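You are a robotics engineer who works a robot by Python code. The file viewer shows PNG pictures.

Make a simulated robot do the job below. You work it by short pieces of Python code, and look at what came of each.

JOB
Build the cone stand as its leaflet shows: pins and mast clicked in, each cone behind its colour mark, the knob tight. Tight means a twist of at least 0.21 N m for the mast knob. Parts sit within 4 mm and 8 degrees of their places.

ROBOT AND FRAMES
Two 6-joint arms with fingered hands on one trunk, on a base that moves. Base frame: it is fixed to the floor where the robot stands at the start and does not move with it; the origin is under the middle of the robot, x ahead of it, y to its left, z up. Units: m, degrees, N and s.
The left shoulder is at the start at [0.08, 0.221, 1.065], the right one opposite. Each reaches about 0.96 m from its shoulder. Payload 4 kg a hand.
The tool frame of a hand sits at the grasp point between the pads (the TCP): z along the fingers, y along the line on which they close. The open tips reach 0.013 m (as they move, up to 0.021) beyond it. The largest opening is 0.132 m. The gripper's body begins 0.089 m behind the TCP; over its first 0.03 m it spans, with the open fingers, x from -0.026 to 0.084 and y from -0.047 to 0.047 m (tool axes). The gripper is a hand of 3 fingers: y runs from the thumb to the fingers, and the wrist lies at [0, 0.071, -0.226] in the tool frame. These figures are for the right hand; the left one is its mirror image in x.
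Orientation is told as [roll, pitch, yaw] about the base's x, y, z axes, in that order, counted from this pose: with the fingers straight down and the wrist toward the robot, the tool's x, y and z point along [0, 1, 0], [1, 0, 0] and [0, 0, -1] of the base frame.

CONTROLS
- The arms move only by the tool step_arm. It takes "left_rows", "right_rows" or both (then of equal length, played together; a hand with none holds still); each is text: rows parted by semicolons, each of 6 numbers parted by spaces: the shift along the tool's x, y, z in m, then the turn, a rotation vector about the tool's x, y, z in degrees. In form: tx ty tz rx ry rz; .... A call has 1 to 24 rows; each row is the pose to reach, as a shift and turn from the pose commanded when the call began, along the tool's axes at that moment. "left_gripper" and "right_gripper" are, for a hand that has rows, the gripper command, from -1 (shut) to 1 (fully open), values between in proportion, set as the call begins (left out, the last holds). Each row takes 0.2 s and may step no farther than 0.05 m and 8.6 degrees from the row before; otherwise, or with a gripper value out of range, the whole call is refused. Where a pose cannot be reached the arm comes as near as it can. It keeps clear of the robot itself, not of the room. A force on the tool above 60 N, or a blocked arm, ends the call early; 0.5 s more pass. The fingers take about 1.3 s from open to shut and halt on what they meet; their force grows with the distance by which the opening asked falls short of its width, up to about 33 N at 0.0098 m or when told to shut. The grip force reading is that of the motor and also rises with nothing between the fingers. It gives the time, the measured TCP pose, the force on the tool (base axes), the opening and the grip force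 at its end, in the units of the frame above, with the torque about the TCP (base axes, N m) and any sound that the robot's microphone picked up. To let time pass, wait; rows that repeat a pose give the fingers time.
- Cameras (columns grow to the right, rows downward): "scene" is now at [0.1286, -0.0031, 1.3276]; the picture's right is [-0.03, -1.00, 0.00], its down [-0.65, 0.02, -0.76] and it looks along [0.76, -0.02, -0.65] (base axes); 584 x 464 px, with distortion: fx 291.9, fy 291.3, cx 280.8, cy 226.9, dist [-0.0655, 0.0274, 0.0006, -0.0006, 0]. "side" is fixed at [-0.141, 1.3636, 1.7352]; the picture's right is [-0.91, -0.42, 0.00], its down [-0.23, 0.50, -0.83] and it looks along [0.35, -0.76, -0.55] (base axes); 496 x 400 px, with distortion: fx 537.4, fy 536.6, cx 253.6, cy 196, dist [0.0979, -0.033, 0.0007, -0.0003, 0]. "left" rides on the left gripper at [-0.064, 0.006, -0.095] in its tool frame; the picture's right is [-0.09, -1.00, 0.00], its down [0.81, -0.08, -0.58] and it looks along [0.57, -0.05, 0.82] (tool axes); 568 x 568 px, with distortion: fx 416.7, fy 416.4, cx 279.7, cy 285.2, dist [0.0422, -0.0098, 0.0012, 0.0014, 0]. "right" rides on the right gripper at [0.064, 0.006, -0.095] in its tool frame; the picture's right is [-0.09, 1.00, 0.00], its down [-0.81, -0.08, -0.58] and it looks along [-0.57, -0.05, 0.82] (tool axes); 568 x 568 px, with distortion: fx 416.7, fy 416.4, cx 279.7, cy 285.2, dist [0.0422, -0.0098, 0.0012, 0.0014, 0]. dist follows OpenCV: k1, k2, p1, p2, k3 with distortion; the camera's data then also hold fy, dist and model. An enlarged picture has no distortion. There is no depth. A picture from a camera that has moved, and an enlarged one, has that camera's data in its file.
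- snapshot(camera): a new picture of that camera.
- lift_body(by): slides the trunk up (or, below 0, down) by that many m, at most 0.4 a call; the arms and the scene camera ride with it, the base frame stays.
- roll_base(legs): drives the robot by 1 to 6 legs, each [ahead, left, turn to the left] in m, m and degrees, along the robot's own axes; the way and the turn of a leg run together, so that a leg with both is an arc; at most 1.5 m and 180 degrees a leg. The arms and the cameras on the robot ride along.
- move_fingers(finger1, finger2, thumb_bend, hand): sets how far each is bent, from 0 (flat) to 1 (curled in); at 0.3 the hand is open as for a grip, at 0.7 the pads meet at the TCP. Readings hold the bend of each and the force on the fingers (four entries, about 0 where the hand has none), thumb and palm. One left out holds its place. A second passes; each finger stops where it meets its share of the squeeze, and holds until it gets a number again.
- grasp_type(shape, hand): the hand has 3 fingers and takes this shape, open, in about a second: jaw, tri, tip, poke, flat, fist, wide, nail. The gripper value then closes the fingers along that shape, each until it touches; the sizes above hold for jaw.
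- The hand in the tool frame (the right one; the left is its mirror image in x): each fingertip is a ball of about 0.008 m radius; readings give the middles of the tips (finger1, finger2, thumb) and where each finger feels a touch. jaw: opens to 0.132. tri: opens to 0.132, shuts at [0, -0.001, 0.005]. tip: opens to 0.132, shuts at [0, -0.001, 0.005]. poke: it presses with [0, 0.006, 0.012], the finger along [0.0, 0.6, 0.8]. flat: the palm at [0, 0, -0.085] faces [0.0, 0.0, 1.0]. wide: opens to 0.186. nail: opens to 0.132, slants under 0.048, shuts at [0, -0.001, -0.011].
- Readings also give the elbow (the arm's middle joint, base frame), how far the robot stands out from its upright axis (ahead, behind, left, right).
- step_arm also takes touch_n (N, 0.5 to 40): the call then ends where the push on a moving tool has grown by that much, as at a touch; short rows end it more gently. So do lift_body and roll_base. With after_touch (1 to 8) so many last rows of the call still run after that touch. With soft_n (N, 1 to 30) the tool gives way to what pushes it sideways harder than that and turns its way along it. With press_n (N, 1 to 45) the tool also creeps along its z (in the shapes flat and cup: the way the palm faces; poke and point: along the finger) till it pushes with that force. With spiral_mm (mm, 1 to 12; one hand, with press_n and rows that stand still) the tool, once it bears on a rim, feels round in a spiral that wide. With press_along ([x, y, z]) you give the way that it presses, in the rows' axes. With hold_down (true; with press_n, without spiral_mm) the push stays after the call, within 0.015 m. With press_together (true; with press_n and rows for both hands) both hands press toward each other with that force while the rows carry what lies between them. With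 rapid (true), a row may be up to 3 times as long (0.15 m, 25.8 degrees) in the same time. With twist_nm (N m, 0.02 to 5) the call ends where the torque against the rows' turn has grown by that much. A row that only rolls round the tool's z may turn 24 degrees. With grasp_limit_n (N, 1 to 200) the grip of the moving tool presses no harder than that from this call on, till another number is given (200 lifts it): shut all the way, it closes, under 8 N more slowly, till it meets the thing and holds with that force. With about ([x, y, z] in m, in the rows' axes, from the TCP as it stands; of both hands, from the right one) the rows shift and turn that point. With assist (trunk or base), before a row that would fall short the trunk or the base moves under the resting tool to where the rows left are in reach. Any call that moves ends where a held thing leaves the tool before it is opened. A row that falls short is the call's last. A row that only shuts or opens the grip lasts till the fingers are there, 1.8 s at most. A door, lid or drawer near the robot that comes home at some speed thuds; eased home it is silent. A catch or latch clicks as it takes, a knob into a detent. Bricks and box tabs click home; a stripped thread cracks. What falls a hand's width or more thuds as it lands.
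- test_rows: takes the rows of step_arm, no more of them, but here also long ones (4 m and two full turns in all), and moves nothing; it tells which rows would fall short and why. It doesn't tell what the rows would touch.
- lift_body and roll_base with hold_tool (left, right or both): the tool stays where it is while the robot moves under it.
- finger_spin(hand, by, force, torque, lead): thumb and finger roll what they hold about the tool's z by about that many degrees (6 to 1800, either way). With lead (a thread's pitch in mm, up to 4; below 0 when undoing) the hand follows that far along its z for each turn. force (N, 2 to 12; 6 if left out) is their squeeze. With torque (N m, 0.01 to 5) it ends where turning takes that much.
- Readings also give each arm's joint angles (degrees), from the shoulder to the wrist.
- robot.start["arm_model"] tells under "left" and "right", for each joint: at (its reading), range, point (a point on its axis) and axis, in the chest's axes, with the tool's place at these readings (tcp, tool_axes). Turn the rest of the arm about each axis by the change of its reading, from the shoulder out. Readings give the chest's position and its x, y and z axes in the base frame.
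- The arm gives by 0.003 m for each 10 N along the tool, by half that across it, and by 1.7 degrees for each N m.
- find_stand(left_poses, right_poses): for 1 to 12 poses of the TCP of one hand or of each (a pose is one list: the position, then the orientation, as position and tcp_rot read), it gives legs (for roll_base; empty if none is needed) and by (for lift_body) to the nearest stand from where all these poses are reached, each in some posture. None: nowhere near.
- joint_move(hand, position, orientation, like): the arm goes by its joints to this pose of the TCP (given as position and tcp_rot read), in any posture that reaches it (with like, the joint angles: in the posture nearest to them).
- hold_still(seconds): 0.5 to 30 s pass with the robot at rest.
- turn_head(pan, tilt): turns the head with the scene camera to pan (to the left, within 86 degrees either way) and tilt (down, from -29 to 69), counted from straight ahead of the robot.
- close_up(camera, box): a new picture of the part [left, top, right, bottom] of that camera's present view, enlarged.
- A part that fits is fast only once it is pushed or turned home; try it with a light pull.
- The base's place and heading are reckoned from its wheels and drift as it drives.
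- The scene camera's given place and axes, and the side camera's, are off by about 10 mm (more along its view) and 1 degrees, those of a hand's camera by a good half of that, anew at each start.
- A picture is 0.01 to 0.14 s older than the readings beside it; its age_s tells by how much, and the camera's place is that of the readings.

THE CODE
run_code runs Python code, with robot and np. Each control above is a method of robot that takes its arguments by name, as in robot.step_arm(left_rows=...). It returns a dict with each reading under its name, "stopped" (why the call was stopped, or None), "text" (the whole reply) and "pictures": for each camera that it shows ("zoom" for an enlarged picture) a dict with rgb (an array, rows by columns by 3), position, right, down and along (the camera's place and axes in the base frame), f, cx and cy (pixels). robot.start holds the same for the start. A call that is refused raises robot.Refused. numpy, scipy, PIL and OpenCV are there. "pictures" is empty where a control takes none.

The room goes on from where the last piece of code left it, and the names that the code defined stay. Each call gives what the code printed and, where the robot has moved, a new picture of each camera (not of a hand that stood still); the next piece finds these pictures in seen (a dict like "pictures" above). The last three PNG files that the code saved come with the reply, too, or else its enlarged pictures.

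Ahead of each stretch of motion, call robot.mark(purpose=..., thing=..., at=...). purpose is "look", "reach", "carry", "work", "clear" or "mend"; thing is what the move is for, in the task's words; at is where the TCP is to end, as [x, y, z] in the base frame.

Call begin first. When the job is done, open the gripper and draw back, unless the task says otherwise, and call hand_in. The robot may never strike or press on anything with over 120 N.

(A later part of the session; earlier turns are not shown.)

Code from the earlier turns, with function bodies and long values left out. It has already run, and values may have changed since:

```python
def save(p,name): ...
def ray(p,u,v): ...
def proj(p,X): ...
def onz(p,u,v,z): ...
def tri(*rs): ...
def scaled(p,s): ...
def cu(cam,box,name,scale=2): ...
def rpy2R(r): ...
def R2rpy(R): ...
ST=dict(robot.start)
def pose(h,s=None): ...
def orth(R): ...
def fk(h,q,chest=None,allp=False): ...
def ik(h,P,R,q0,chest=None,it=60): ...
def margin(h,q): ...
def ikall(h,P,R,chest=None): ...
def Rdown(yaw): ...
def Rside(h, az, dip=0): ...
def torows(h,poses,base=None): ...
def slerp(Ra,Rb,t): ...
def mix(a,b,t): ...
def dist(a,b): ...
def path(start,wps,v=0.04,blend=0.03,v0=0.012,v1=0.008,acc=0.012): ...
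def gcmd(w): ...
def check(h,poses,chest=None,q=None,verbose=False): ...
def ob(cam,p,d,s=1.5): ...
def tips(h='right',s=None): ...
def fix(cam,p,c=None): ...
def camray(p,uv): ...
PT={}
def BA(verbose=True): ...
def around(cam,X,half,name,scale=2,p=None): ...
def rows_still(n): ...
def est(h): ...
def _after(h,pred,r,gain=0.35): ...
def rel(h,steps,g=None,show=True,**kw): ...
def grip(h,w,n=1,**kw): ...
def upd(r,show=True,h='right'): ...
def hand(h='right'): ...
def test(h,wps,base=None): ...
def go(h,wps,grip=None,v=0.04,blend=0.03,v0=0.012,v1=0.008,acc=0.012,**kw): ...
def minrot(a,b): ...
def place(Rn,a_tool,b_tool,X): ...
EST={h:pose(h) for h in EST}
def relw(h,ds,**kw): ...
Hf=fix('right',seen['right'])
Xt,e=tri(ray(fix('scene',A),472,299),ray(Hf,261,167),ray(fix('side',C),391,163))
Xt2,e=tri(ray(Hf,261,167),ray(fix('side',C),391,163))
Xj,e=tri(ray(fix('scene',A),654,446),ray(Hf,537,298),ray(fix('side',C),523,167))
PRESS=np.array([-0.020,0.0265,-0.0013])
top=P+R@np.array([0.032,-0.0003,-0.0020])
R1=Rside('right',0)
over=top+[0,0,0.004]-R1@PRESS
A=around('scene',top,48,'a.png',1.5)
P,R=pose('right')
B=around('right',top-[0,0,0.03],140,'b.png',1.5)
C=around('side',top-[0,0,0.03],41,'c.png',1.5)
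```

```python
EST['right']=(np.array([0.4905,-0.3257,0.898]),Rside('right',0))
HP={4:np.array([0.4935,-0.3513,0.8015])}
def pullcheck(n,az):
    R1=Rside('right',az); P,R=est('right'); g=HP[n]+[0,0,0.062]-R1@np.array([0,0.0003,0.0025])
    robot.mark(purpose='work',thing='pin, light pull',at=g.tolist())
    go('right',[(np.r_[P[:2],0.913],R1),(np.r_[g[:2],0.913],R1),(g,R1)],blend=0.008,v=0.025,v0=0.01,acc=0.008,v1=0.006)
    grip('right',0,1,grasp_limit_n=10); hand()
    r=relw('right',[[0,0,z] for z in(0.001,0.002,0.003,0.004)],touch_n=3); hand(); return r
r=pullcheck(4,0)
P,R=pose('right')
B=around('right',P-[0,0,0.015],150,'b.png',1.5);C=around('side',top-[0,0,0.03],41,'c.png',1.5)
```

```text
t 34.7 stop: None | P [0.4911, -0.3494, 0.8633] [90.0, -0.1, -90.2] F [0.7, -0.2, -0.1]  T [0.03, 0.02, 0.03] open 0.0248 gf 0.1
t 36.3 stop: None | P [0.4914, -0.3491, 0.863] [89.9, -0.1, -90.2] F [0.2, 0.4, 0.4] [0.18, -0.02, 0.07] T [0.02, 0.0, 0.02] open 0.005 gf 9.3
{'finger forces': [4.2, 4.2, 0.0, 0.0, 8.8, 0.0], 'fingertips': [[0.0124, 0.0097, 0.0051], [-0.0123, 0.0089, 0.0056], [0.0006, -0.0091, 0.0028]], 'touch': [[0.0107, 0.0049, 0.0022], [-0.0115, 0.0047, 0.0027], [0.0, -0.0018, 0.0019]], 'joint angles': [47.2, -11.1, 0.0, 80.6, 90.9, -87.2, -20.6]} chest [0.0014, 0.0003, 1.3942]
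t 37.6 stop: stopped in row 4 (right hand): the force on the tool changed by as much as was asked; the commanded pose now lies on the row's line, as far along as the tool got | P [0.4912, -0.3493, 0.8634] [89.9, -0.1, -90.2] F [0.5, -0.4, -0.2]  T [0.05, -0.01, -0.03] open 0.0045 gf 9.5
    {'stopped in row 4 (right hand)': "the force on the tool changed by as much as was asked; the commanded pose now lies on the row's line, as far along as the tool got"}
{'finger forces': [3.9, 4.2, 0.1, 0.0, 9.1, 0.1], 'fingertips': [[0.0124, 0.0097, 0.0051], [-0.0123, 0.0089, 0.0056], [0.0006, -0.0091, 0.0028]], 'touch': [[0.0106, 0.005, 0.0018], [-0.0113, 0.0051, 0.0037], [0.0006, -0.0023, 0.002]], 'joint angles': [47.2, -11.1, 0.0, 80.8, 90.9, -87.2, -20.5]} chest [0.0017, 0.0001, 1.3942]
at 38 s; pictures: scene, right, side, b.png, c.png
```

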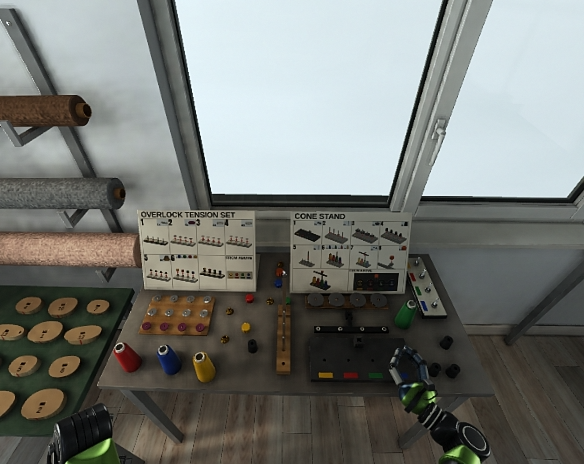

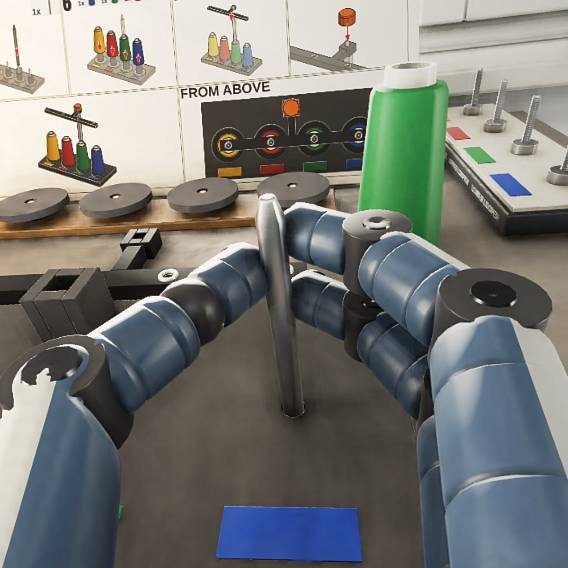

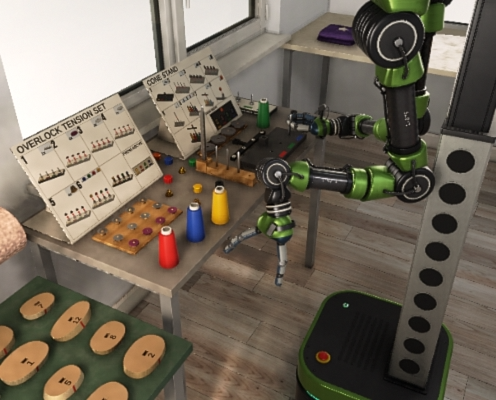

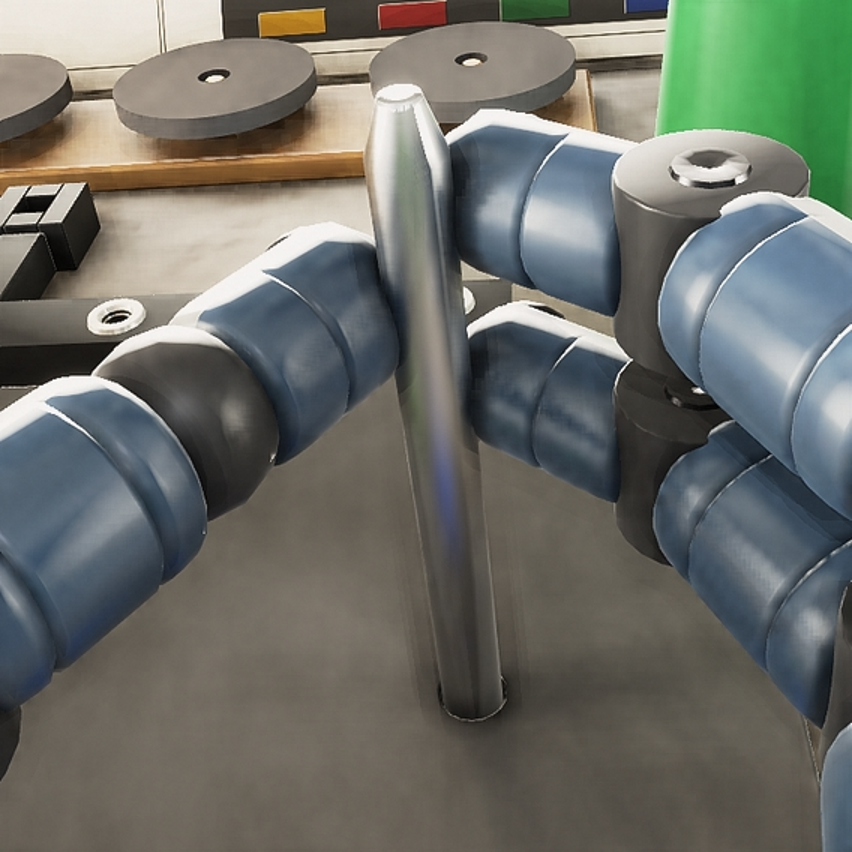

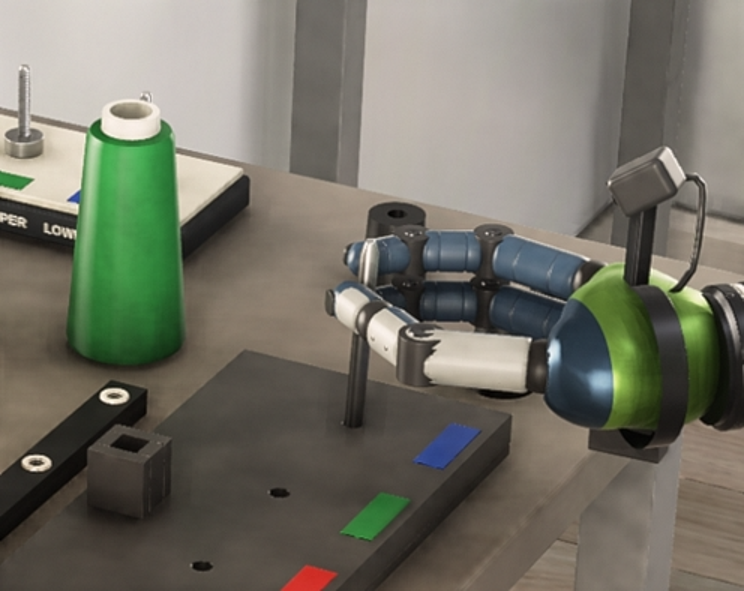

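```python
def reach_pin(k,az):
    Rg=Rside('right',az); t=PT['pin%dtop'%k]; g=np.array([t[0],t[1],0.861])-Rg@np.array([0,0.0003,0.0015])
    P,R=est('right')
    robot.mark(purpose='clear',thing='pin',at=(P+[0,0,0.05]).tolist())
    grip('right',0.026,1,show=False)
    robot.mark(purpose='reach',thing='pin',at=g.tolist())
    pre=g-Rg[:,2]*0.04
    r=go('right',[(P+[-0.004,0,0.055],R),(pre+[0,-0.03,0.03],Rg),(pre,Rg),(g,Rg)],blend=[0.02,0.03,0.02],v=0.045,v0=0.012,acc=0.009,v1=0.005)
    P,R=pose('right')
    return r
r=reach_pin(2,12)
P,R=pose('right')
def pin_in_hand_view():
    global A,B,C,H
    P,R=pose('right'); H=robot.snapshot(camera='right')['pictures']['right']
    B=cu('right',[140,150,440,450],'b.png',1.5)
pin_in_hand_view()
A=around('scene',HP[4]+[0,0,0.04],48,'a.png',1.5);C=around('side',HP[4]+[0,0,0.04],41,'c.png',1.5)
```

```text
t 41.9 stop: None | P [0.5373, -0.017, 0.8609] [90.1, -0.3, -78.3] F [-0.6, 0.4, 0.4]  T [0.0, 0.0, -0.03] open 0.0269 gf 0.0
at 42 s; pictures: scene, right, side, b.png, a.png, c.png
```

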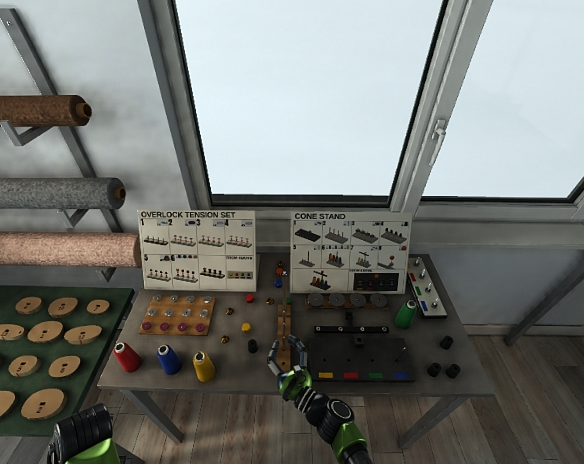

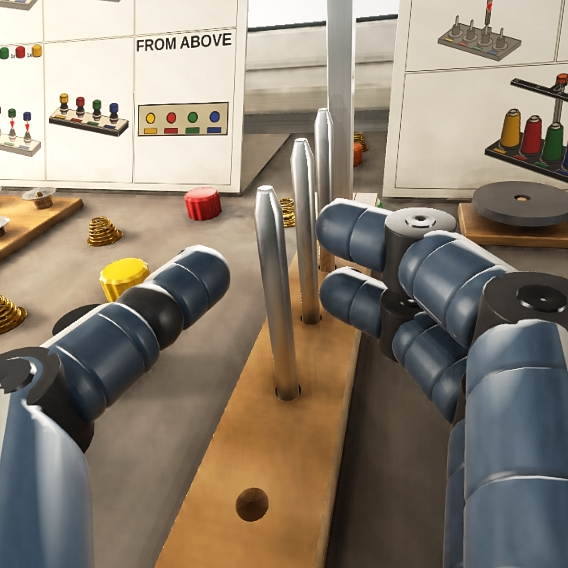

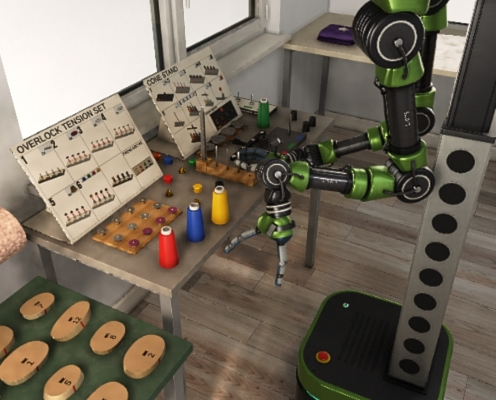

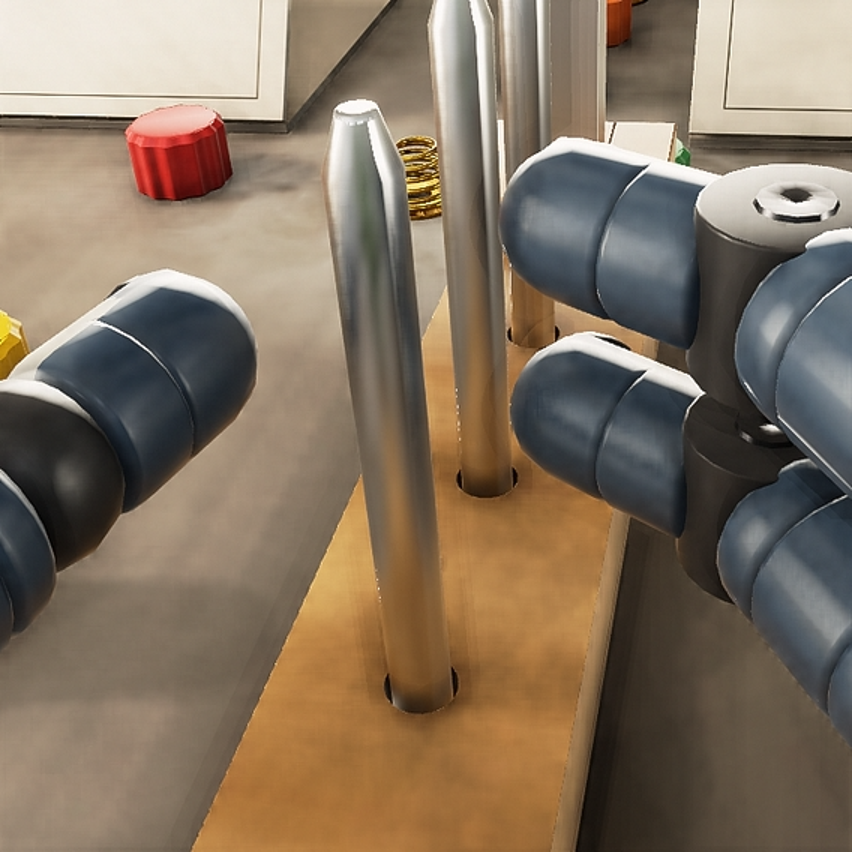

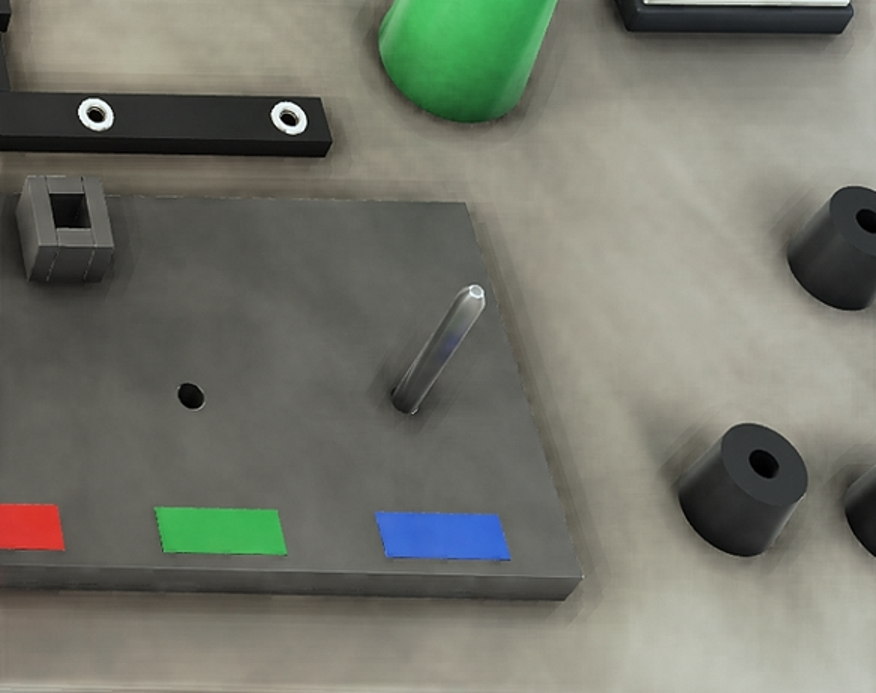

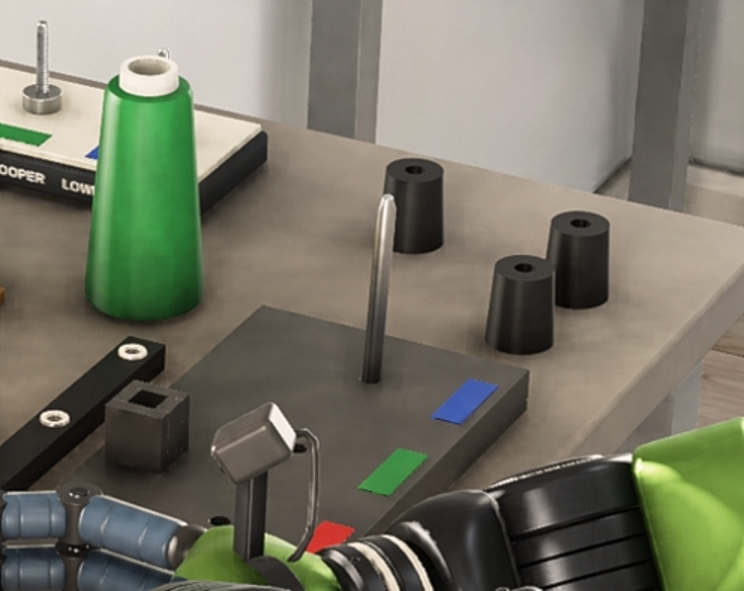

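```python
X,e=tri(ray(fix('scene',A),475,292),ray(fix('side',C),387,197)); Xb,e2=tri(ray(fix('scene',A),405,401),ray(fix('side',C),370.5,379)); print(X,e,Xb,e2,X-Xb)
Bf=fix('right',B)
print('top',R.T@(onz(Bf,356,108,0.8859)-P),'hole',R.T@(onz(Bf,421,686,0.8077)-P), onz(Bf,421,686,0.8077), onz(fix('right',H),252,504,0.8077))
```

```text
[ 0.4891 -0.3512  0.8876] [0.1, 0.1] [ 0.4929 -0.3526  0.8016] [0.0, 0.0] [-0.0038  0.0014  0.086 ]
top [ 0.025  -0.0012  0.0048] hole [-0.0532 -0.0015  0.0031] [ 0.5402 -0.0151  0.8077] [ 0.4982 -0.0125  0.8077]
at 42 s; pictures: none, as the robot has not moved
```

```python
HP[3]=PT['h3']+[0,0.001,0]; HP[2]=PT['h2']+[0,0.001,0]; HP[1]=PT['h1']+[0,0.001,0]
def take_pin(dy,dz,n,az):
    rel('right',[[0,dy,dz]],g=0.017,show=False)
    grip('right',0,1,grasp_limit_n=10); hand()
    t=ST['right_touch']; assert all(x is not None for x in t) and max(x[2] for x in t)<0.0062 and min(x[2] for x in t)>-0.001,t
    P,R=est('right'); R1=Rside('right',az)
    tg=HP[n]+[0,0,0.008]-R1@np.array([-0.074,0.0005,0.001])
    robot.mark(purpose='carry',thing='pin',at=tg.tolist())
    go('right',[(P+[0,0,0.046],R),(P+[-0.02,-0.06,0.046],slerp(R,R1,.25)),(tg+[0,0.008,0.018],R1),(tg,R1)],blend=[0.014,0.03,0.018],v=0.04,v0=0.008,acc=0.007,v1=0.005); hand()
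    look_pin(n)
def look_pin(n):
    global P,R,A,B,C,H
    P,R=pose('right'); H=robot.snapshot(camera='right')['pictures']['right']
    B=cu('right',[238,385,358,505],'b.png',1.5);A=cu('right',[225,150,315,240],'a.png',1);C=around('side',HP[n]+[0,0,0.045],41,'c.png',1.5)
take_pin(-0.0015,0.0014,3,3)
```

```text
t 44.2 stop: None | P [0.5379, -0.0151, 0.8612] [90.1, -0.4, -78.3] F [0.7, -0.4, -0.1] [-0.13, -0.19, 0.08] T [-0.01, -0.02, 0.02] open 0.0035 gf 9.8
{'finger forces': [3.8, 4.4, 0.0, 0.0, 8.6, 0.0], 'fingertips': [[0.0121, 0.009, 0.0043], [-0.0125, 0.0078, 0.0044], [-0.0003, -0.0113, 0.0039]], 'touch': [[0.0109, 0.0032, 0.0029], [-0.0119, 0.0047, 0.0032], [-0.0002, -0.0045, 0.0027]], 'joint angles': [-19.9, -11.6, 0.0, 80.5, 120.0, -37.5, -36.4]} chest [0.0013, 0.0001, 1.395]
t 47.2 stop: None | P [0.4982, -0.2786, 0.8819] [90.0, 0.2, -86.7] F [0.0, -0.4, -1.2]  T [0.0, -0.02, -0.03] open 0.0047 gf 10.3
{'finger forces': [4.0, 4.3, 0.0, 0.0, 9.0, 0.0], 'fingertips': [[0.0121, 0.009, 0.0043], [-0.0125, 0.0078, 0.0044], [-0.0003, -0.0113, 0.0039]], 'touch': [[0.0113, 0.0032, 0.0024], [-0.0121, 0.0033, 0.0019], [0.0, -0.0042, 0.0032]], 'joint angles': [35.8, -16.7, 0.0, 88.8, 93.5, -79.7, -18.1]} chest [0.0012, -0.0003, 1.395]
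at 47 s; pictures: scene, right, side, b.png, a.png, c.png
```

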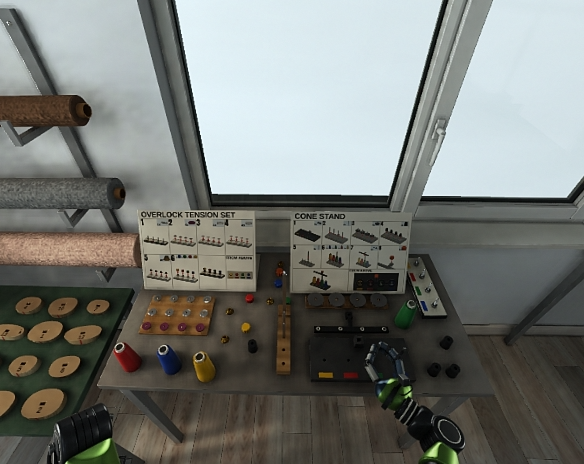

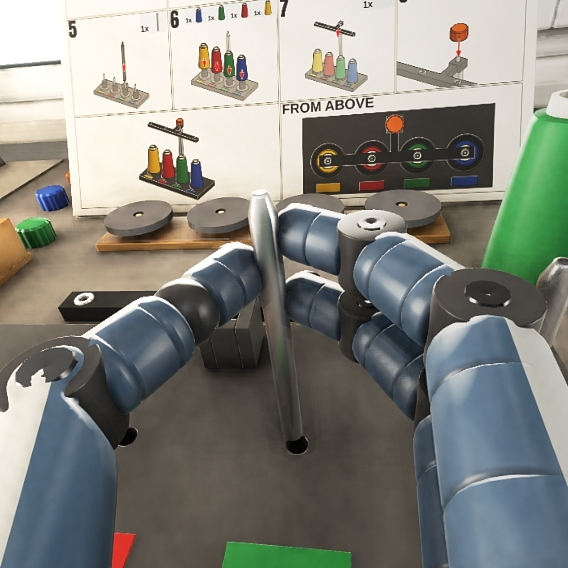

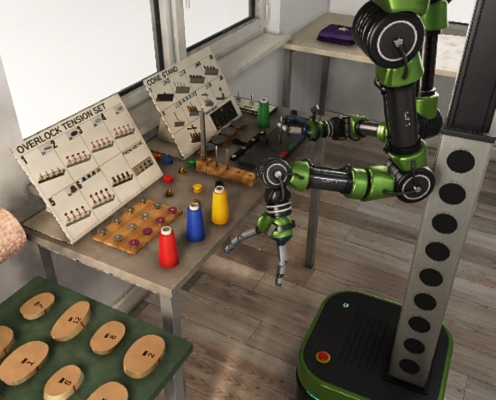

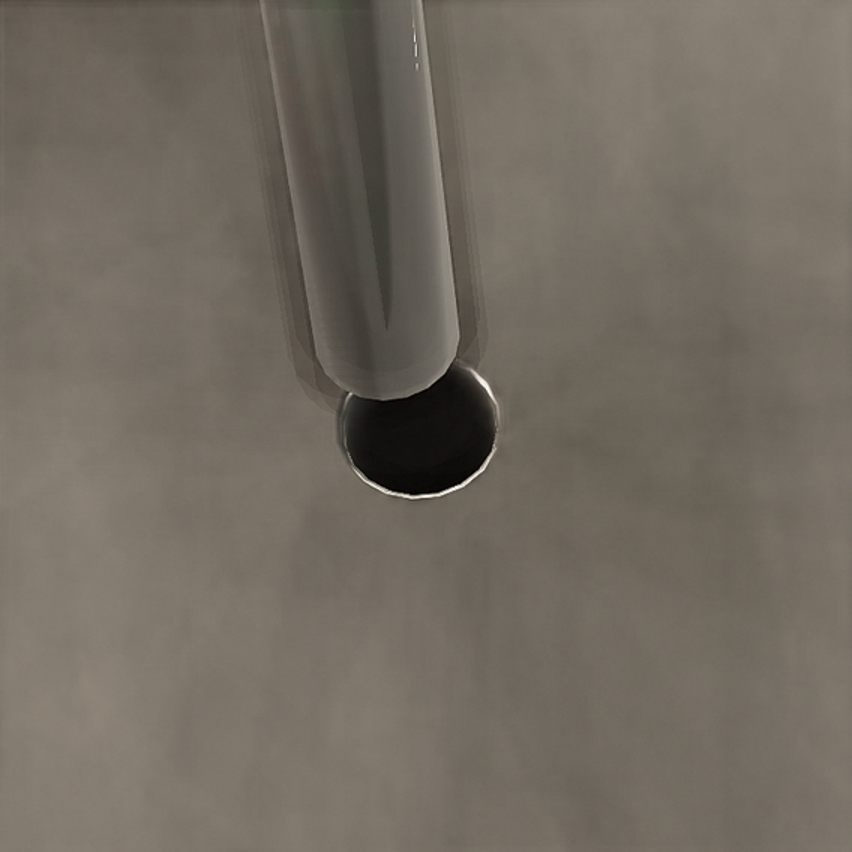

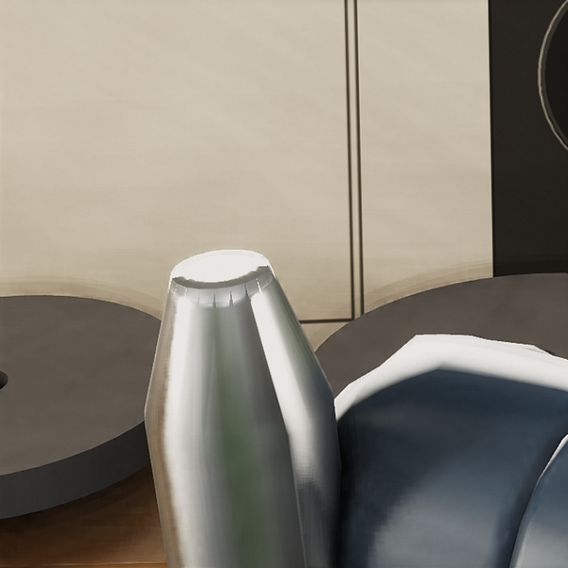

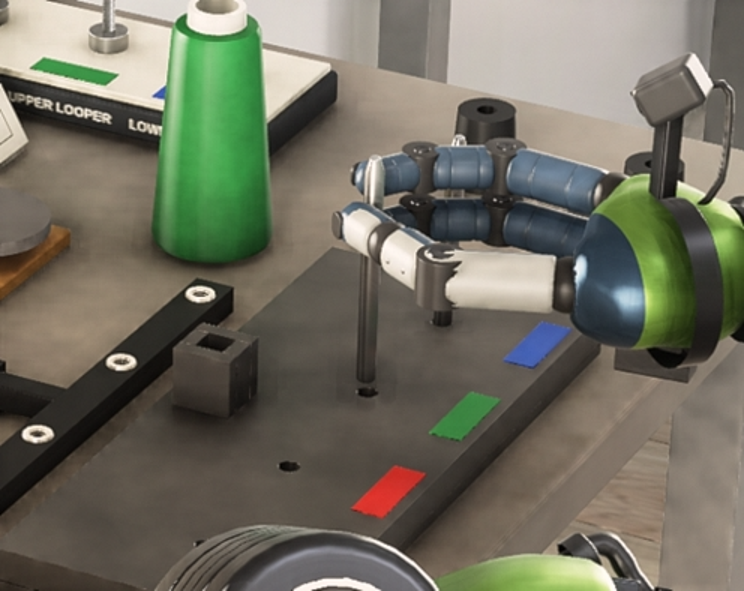

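```python
def pin_offset(ringB,holeB,ringC,holeC,topA,topC):
    Bf,Cf=fix('right',B),fix('side',C)
    Xh,e1=tri(ray(Bf,*holeB),ray(Cf,*holeC)); Xp,e2=tri(ray(Bf,*ringB),ray(Cf,*ringC)); Xt,e3=tri(ray(fix('right',A),*topA),ray(Cf,*topC))
    print('hole',Xh,e1,'pin',Xp,R.T@(Xp-P),e2,'top',R.T@(Xt-P),e3,'d',Xh-Xp,'lean',Xt-Xp); return Xh-Xp,Xt-Xp,Xp
d,lean,Xp=pin_offset((387,341),(419,428),(366,377),(366.5,392),(221,266),(375,159))
def insert_pin(d,n):
    robot.mark(purpose='work',thing='pin',at=(HP[n]+[0,0,0.064]).tolist())
    c=np.array([d[0],d[1],0]); z0=-d[2]
    r=relw('right',[c+[0,0,-z] for z in (0.002,z0-0.002,z0+0.002,z0+0.006,z0+0.009,z0+0.011,z0+0.013,z0+0.015)],touch_n=4); hand()
    return r
r=insert_pin(d,3)
assert ST['right_position'][2]<0.869
r=grip('right',0.024,1)
def look_free(n):
    global P,R,A,B,C,H
    P,R=pose('right'); H=robot.snapshot(camera='right')['pictures']['right']
    B=cu('right',[140,160,440,460],'b.png',1.5);A=around('scene',HP[n]+[0,0,0.05],48,'a.png',1.5);C=around('side',HP[n]+[0,0,0.045],41,'c.png',1.5)
look_free(3)
```

```text
hole [ 0.4975 -0.2795  0.8023] [0.1, 0.1] pin [ 0.4976 -0.2783  0.8099] [-0.072  -0.0001 -0.0006] [0.2, 0.2] top [ 0.0263 -0.0013 -0.0009] [0.7, 0.7] d [-0.0001 -0.0012 -0.0076] lean [-0.0003  0.0009  0.0983]
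t 49.0 stop: stopped in row 6 (right hand): the force on the tool changed by as much as was asked; the commanded pose now lies on the row's line, as far along as the tool got | P [0.4987, -0.2806, 0.868] [89.9, 0.2, -86.7] F [-0.4, -0.3, -3.8]  T [-0.03, -0.01, 0.0] open 0.0047 gf 9.9
    {'stopped in row 6 (right hand)': "the force on the tool changed by as much as was asked; the commanded pose now lies on the row's line, as far along as the tool got"}
{'finger forces': [4.3, 4.3, 0.0, 0.0, 9.2, 0.0], 'fingertips': [[0.0121, 0.009, 0.0043], [-0.0125, 0.0078, 0.0044], [-0.0003, -0.0113, 0.0039]], 'touch': [[0.0122, 0.0033, 0.0019], [-0.0124, 0.0028, 0.003], [0.0002, -0.0049, 0.0026]], 'joint angles': [36.0, -15.8, 0.0, 85.9, 93.7, -79.9, -20.0]} chest [0.0012, -0.0006, 1.3942]
t 50.2 stop: None | P [0.499, -0.2816, 0.8707] [89.9, 0.2, -86.6] F [-0.1, 0.0, 0.5] [-0.07, -0.19, -1.1] T [-0.01, 0.08, -0.01] open 0.0242 gf 0.1
at 50 s; pictures: scene, right, side, b.png, a.png, c.png
```

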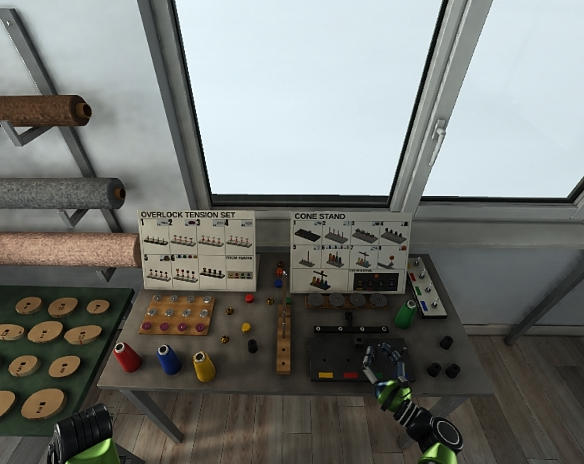

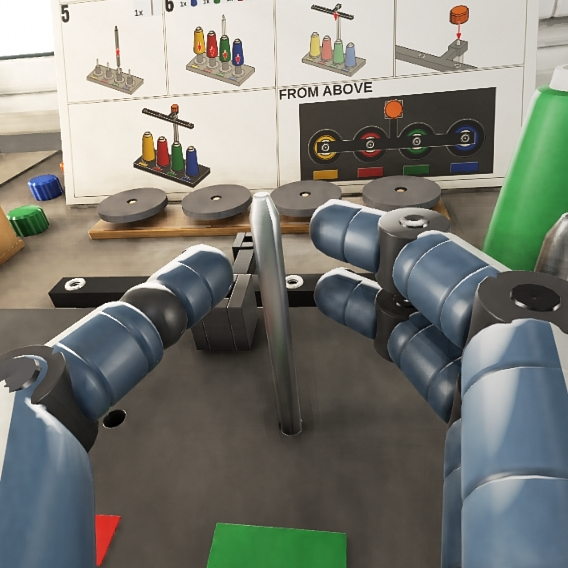

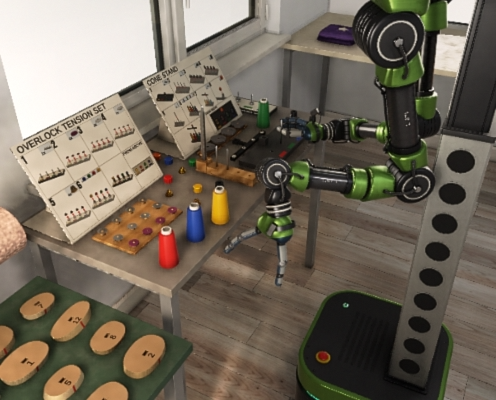

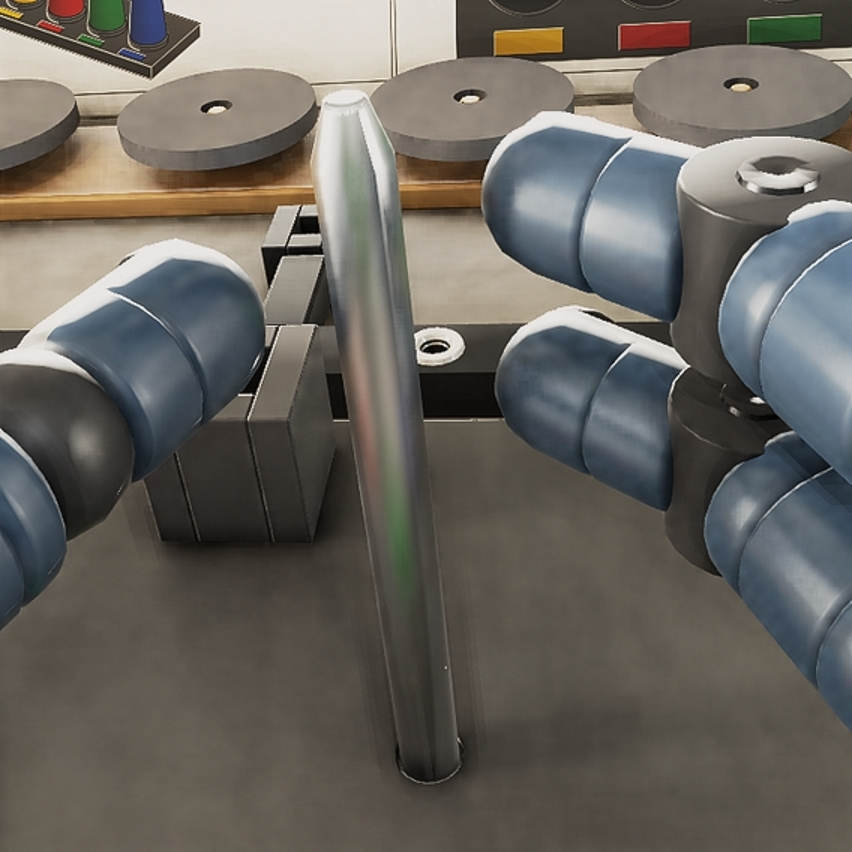

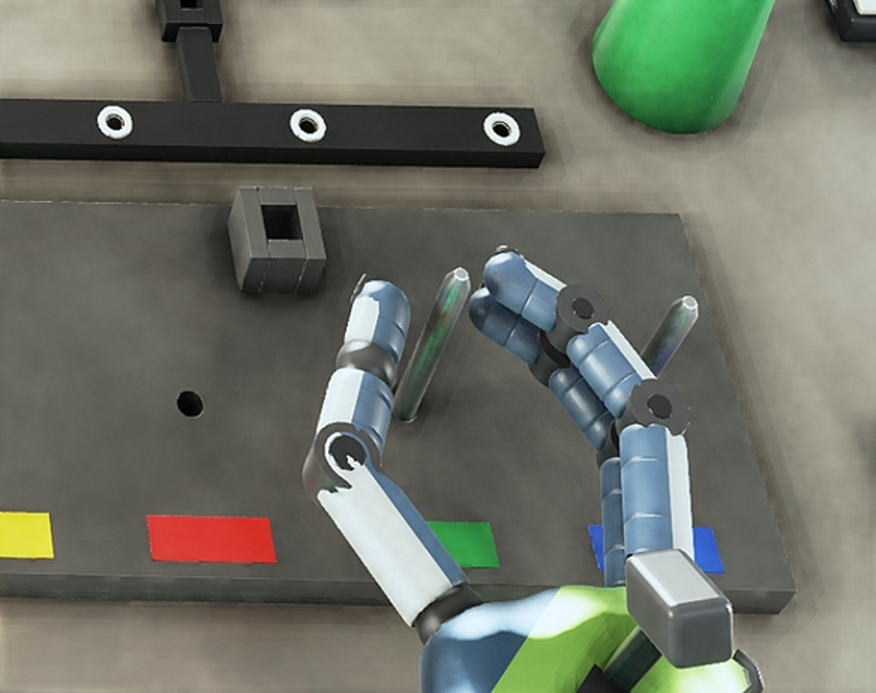

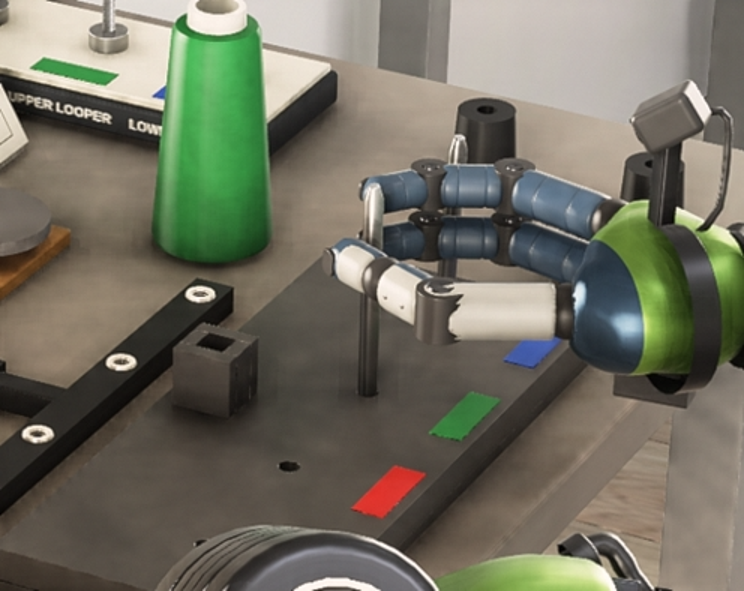

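```python
def top_of(uA,uB,uC):
    X,e=tri(ray(fix('scene',A),*uA),ray(fix('right',B),*uB),ray(fix('side',C),*uC)); print('top',X,R.T@(X-P),e); return X
PRESS=np.array([-0.020,0.0255,-0.0005])
def press_pin(top,az):
    P,R=est('right'); R1=Rside('right',az); over=top+[0,0,0.002]-R1@PRESS
    robot.mark(purpose='work',thing='pin',at=[over[0],over[1],0.903])
    go('right',[(np.r_[P[:2],over[2]+0.006],R1),(over+[0,0,0.005],R1),(over,R1)],blend=0.008,v=0.025,v0=0.01,acc=0.008,v1=0.004)
    dz=est('right')[0][2]-0.8975
    r=relw('right',[[0,0,-dz*k/7] for k in range(1,8)],touch_n=26); hand()
    EST['right']=(np.r_[over[:2],0.8975],R1) if not r['stopped'] else pose('right')
    return r
top=top_of((460,274),(345,99),(373,185))
r=press_pin(top,3)
look_free(3)
```

```text
top [ 0.498  -0.2794  0.895 ] [ 0.0243 -0.0023 -0.0009] [0.3, 0.3, 0.2]
t 51.7 stop: None | P [0.4968, -0.2538, 0.919] [90.1, 0.1, -87.4] F [1.5, -0.2, -0.8]  T [0.01, -0.01, 0.0] open 0.0246 gf 0.0
t 53.6 stop: None | P [0.4972, -0.2517, 0.9058] [91.0, -0.8, -87.3] F [-0.1, 0.1, 13.7]  T [-0.37, -0.03, 0.02] open 0.0246 gf 0.1
    {'heard': 'snap'}
{'finger forces': [0.1, 13.1, 0.0, 0.0, 0.1, 0.0], 'fingertips': [[0.0126, 0.0199, 0.005], [-0.0118, 0.0193, 0.0053], [0.0006, -0.0207, 0.0047]], 'touch': [None, [-0.0171, 0.0272, 0.0009], None], 'joint angles': [30.3, -20.1, 0.0, 94.7, 94.8, -73.8, -17.2]} chest [-0.0014, 0.001, 1.3955]
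at 54 s; pictures: scene, right, side, b.png, a.png, c.png
```

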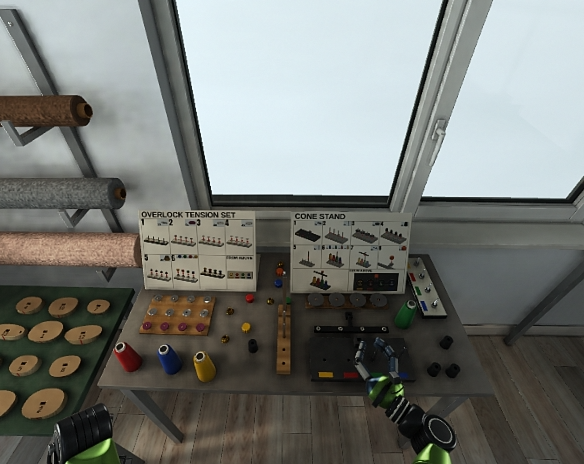

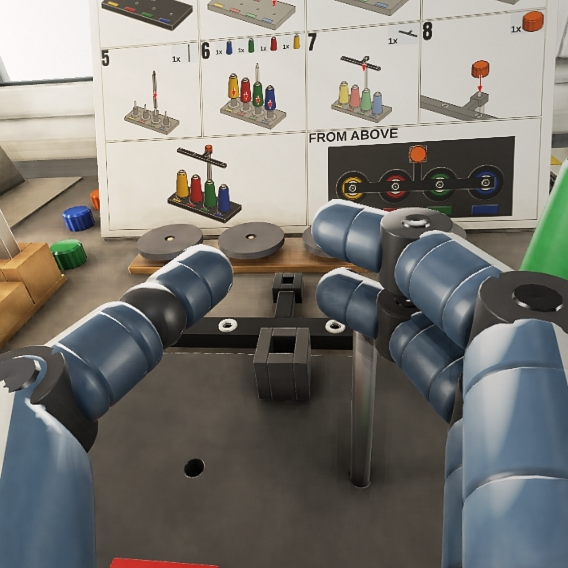

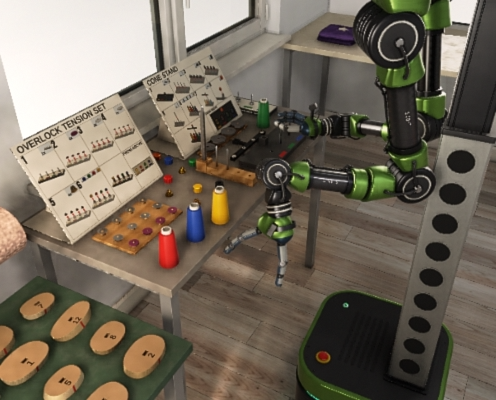

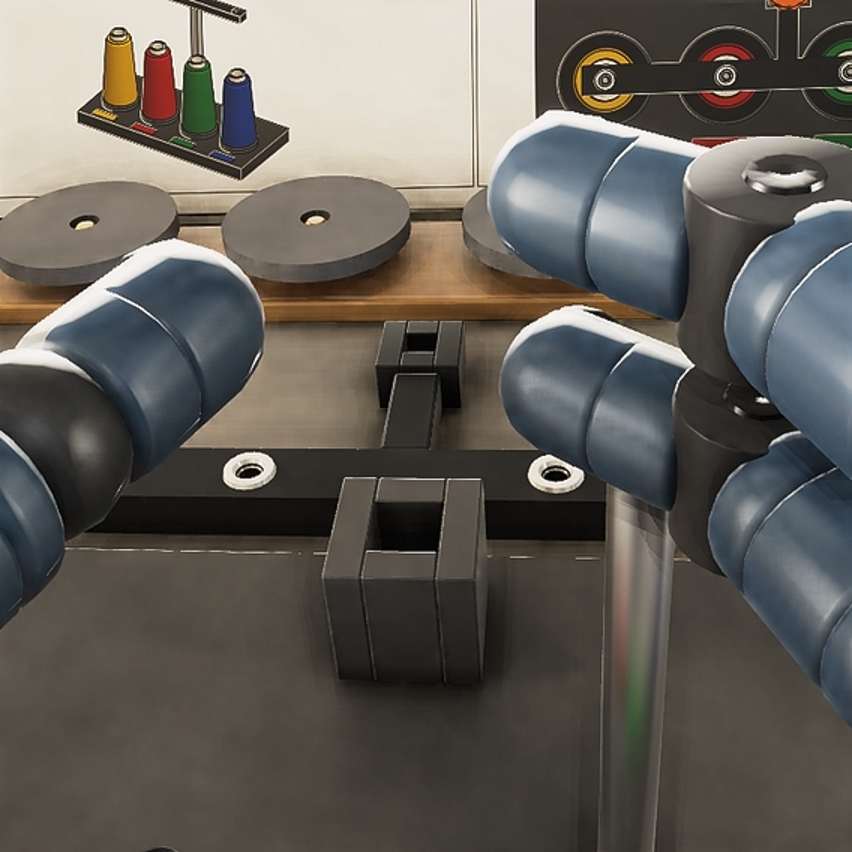

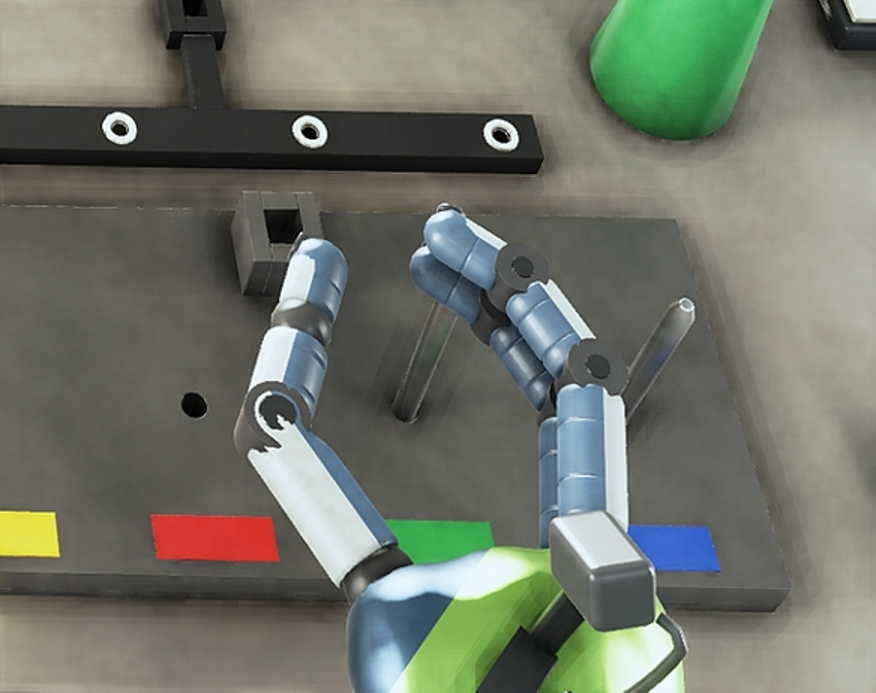

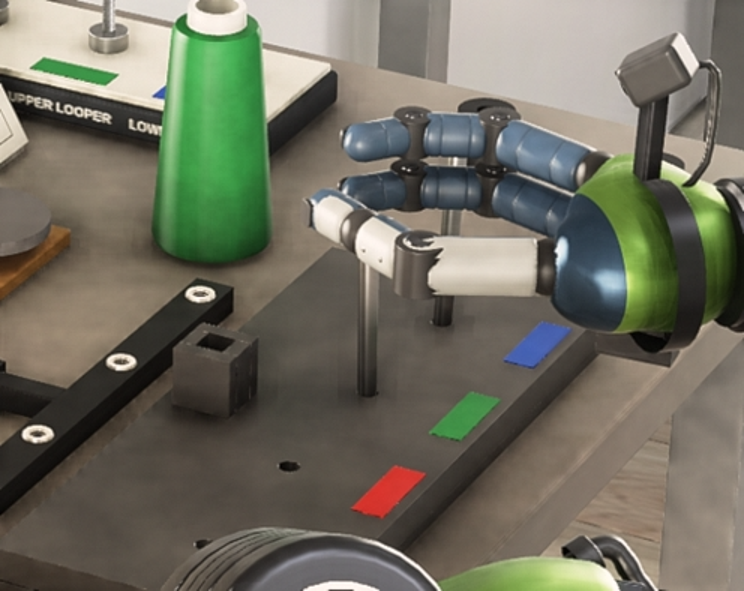

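```python
ob('right',B,{'sock':(406,525),'e2':(250,470),'e3':(556,473),'d1':(85,221),'d2':(315,216),'barhole':(419,342)},3)
HP[3]=np.array([0.4977,-0.2792,0.8015])
r=pullcheck(3,3)
assert r['stopped'] and ST['right_position'][2]<0.8665
r=reach_pin(3,16)
P,R=pose('right'); pin_in_hand_view()
A=around('scene',HP[3]+[0,-0.02,0.04],48,'a.png',1.5);C=around('side',HP[3]+[0,0,0.04],41,'c.png',1.5)
```

```text
t 55.3 stop: None | P [0.4947, -0.2764, 0.8656] [90.4, 0.1, -87.1] F [0.6, -0.2, 0.3]  T [-0.01, 0.02, 0.01] open 0.0252 gf 0.0
t 56.9 stop: None | P [0.4947, -0.2763, 0.8655] [90.3, 0.1, -87.1] F [-0.1, 0.5, -0.5] [0.13, -0.16, 0.03] T [0.05, 0.01, 0.0] open 0.0059 gf 10.1
{'finger forces': [4.1, 4.1, 0.0, 0.0, 7.8, 0.0], 'fingertips': [[0.0119, 0.0119, 0.0053], [-0.0112, 0.0119, 0.0049], [-0.0002, -0.0077, 0.0035]], 'touch': [[0.0108, 0.0062, 0.0058], [-0.0115, 0.006, 0.0064], [0.0001, -0.0021, 0.0047]], 'joint angles': [35.6, -16.2, 0.0, 84.8, 94.5, -79.3, -21.8]} chest [0.001, -0.0004, 1.3955]
t 58.2 stop: stopped in row 4 (right hand): the force on the tool changed by as much as was asked; the commanded pose now lies on the row's line, as far along as the tool got | P [0.4948, -0.2765, 0.8657] [90.3, 0.1, -87.2] F [1.3, -0.4, 1.0]  T [-0.03, -0.01, -0.02] open 0.0059 gf 10.3
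    {'stopped in row 4 (right hand)': "the force on the tool changed by as much as was asked; the commanded pose now lies on the row's line, as far along as the tool got"}
{'finger forces': [4.2, 4.1, 0.1, 0.1, 8.0, 0.0], 'fingertips': [[0.0119, 0.0119, 0.0053], [-0.0112, 0.0119, 0.0049], [-0.0002, -0.0077, 0.0035]], 'touch': [[0.0112, 0.0063, 0.0065], [-0.0116, 0.006, 0.0061], [0.0003, -0.002, 0.0049]], 'joint angles': [35.7, -16.2, 0.0, 84.9, 94.5, -79.3, -21.8]} chest [0.001, -0.0004, 1.3956]
t 62.2 stop: None | P [0.5805, -0.0201, 0.8594] [89.8, -0.2, -74.0] F [0.1, 0.8, 0.5]  T [0.0, 0.0, 0.02] open 0.027 gf 0.0
at 62 s; pictures: scene, right, side, b.png, a.png, c.png
```

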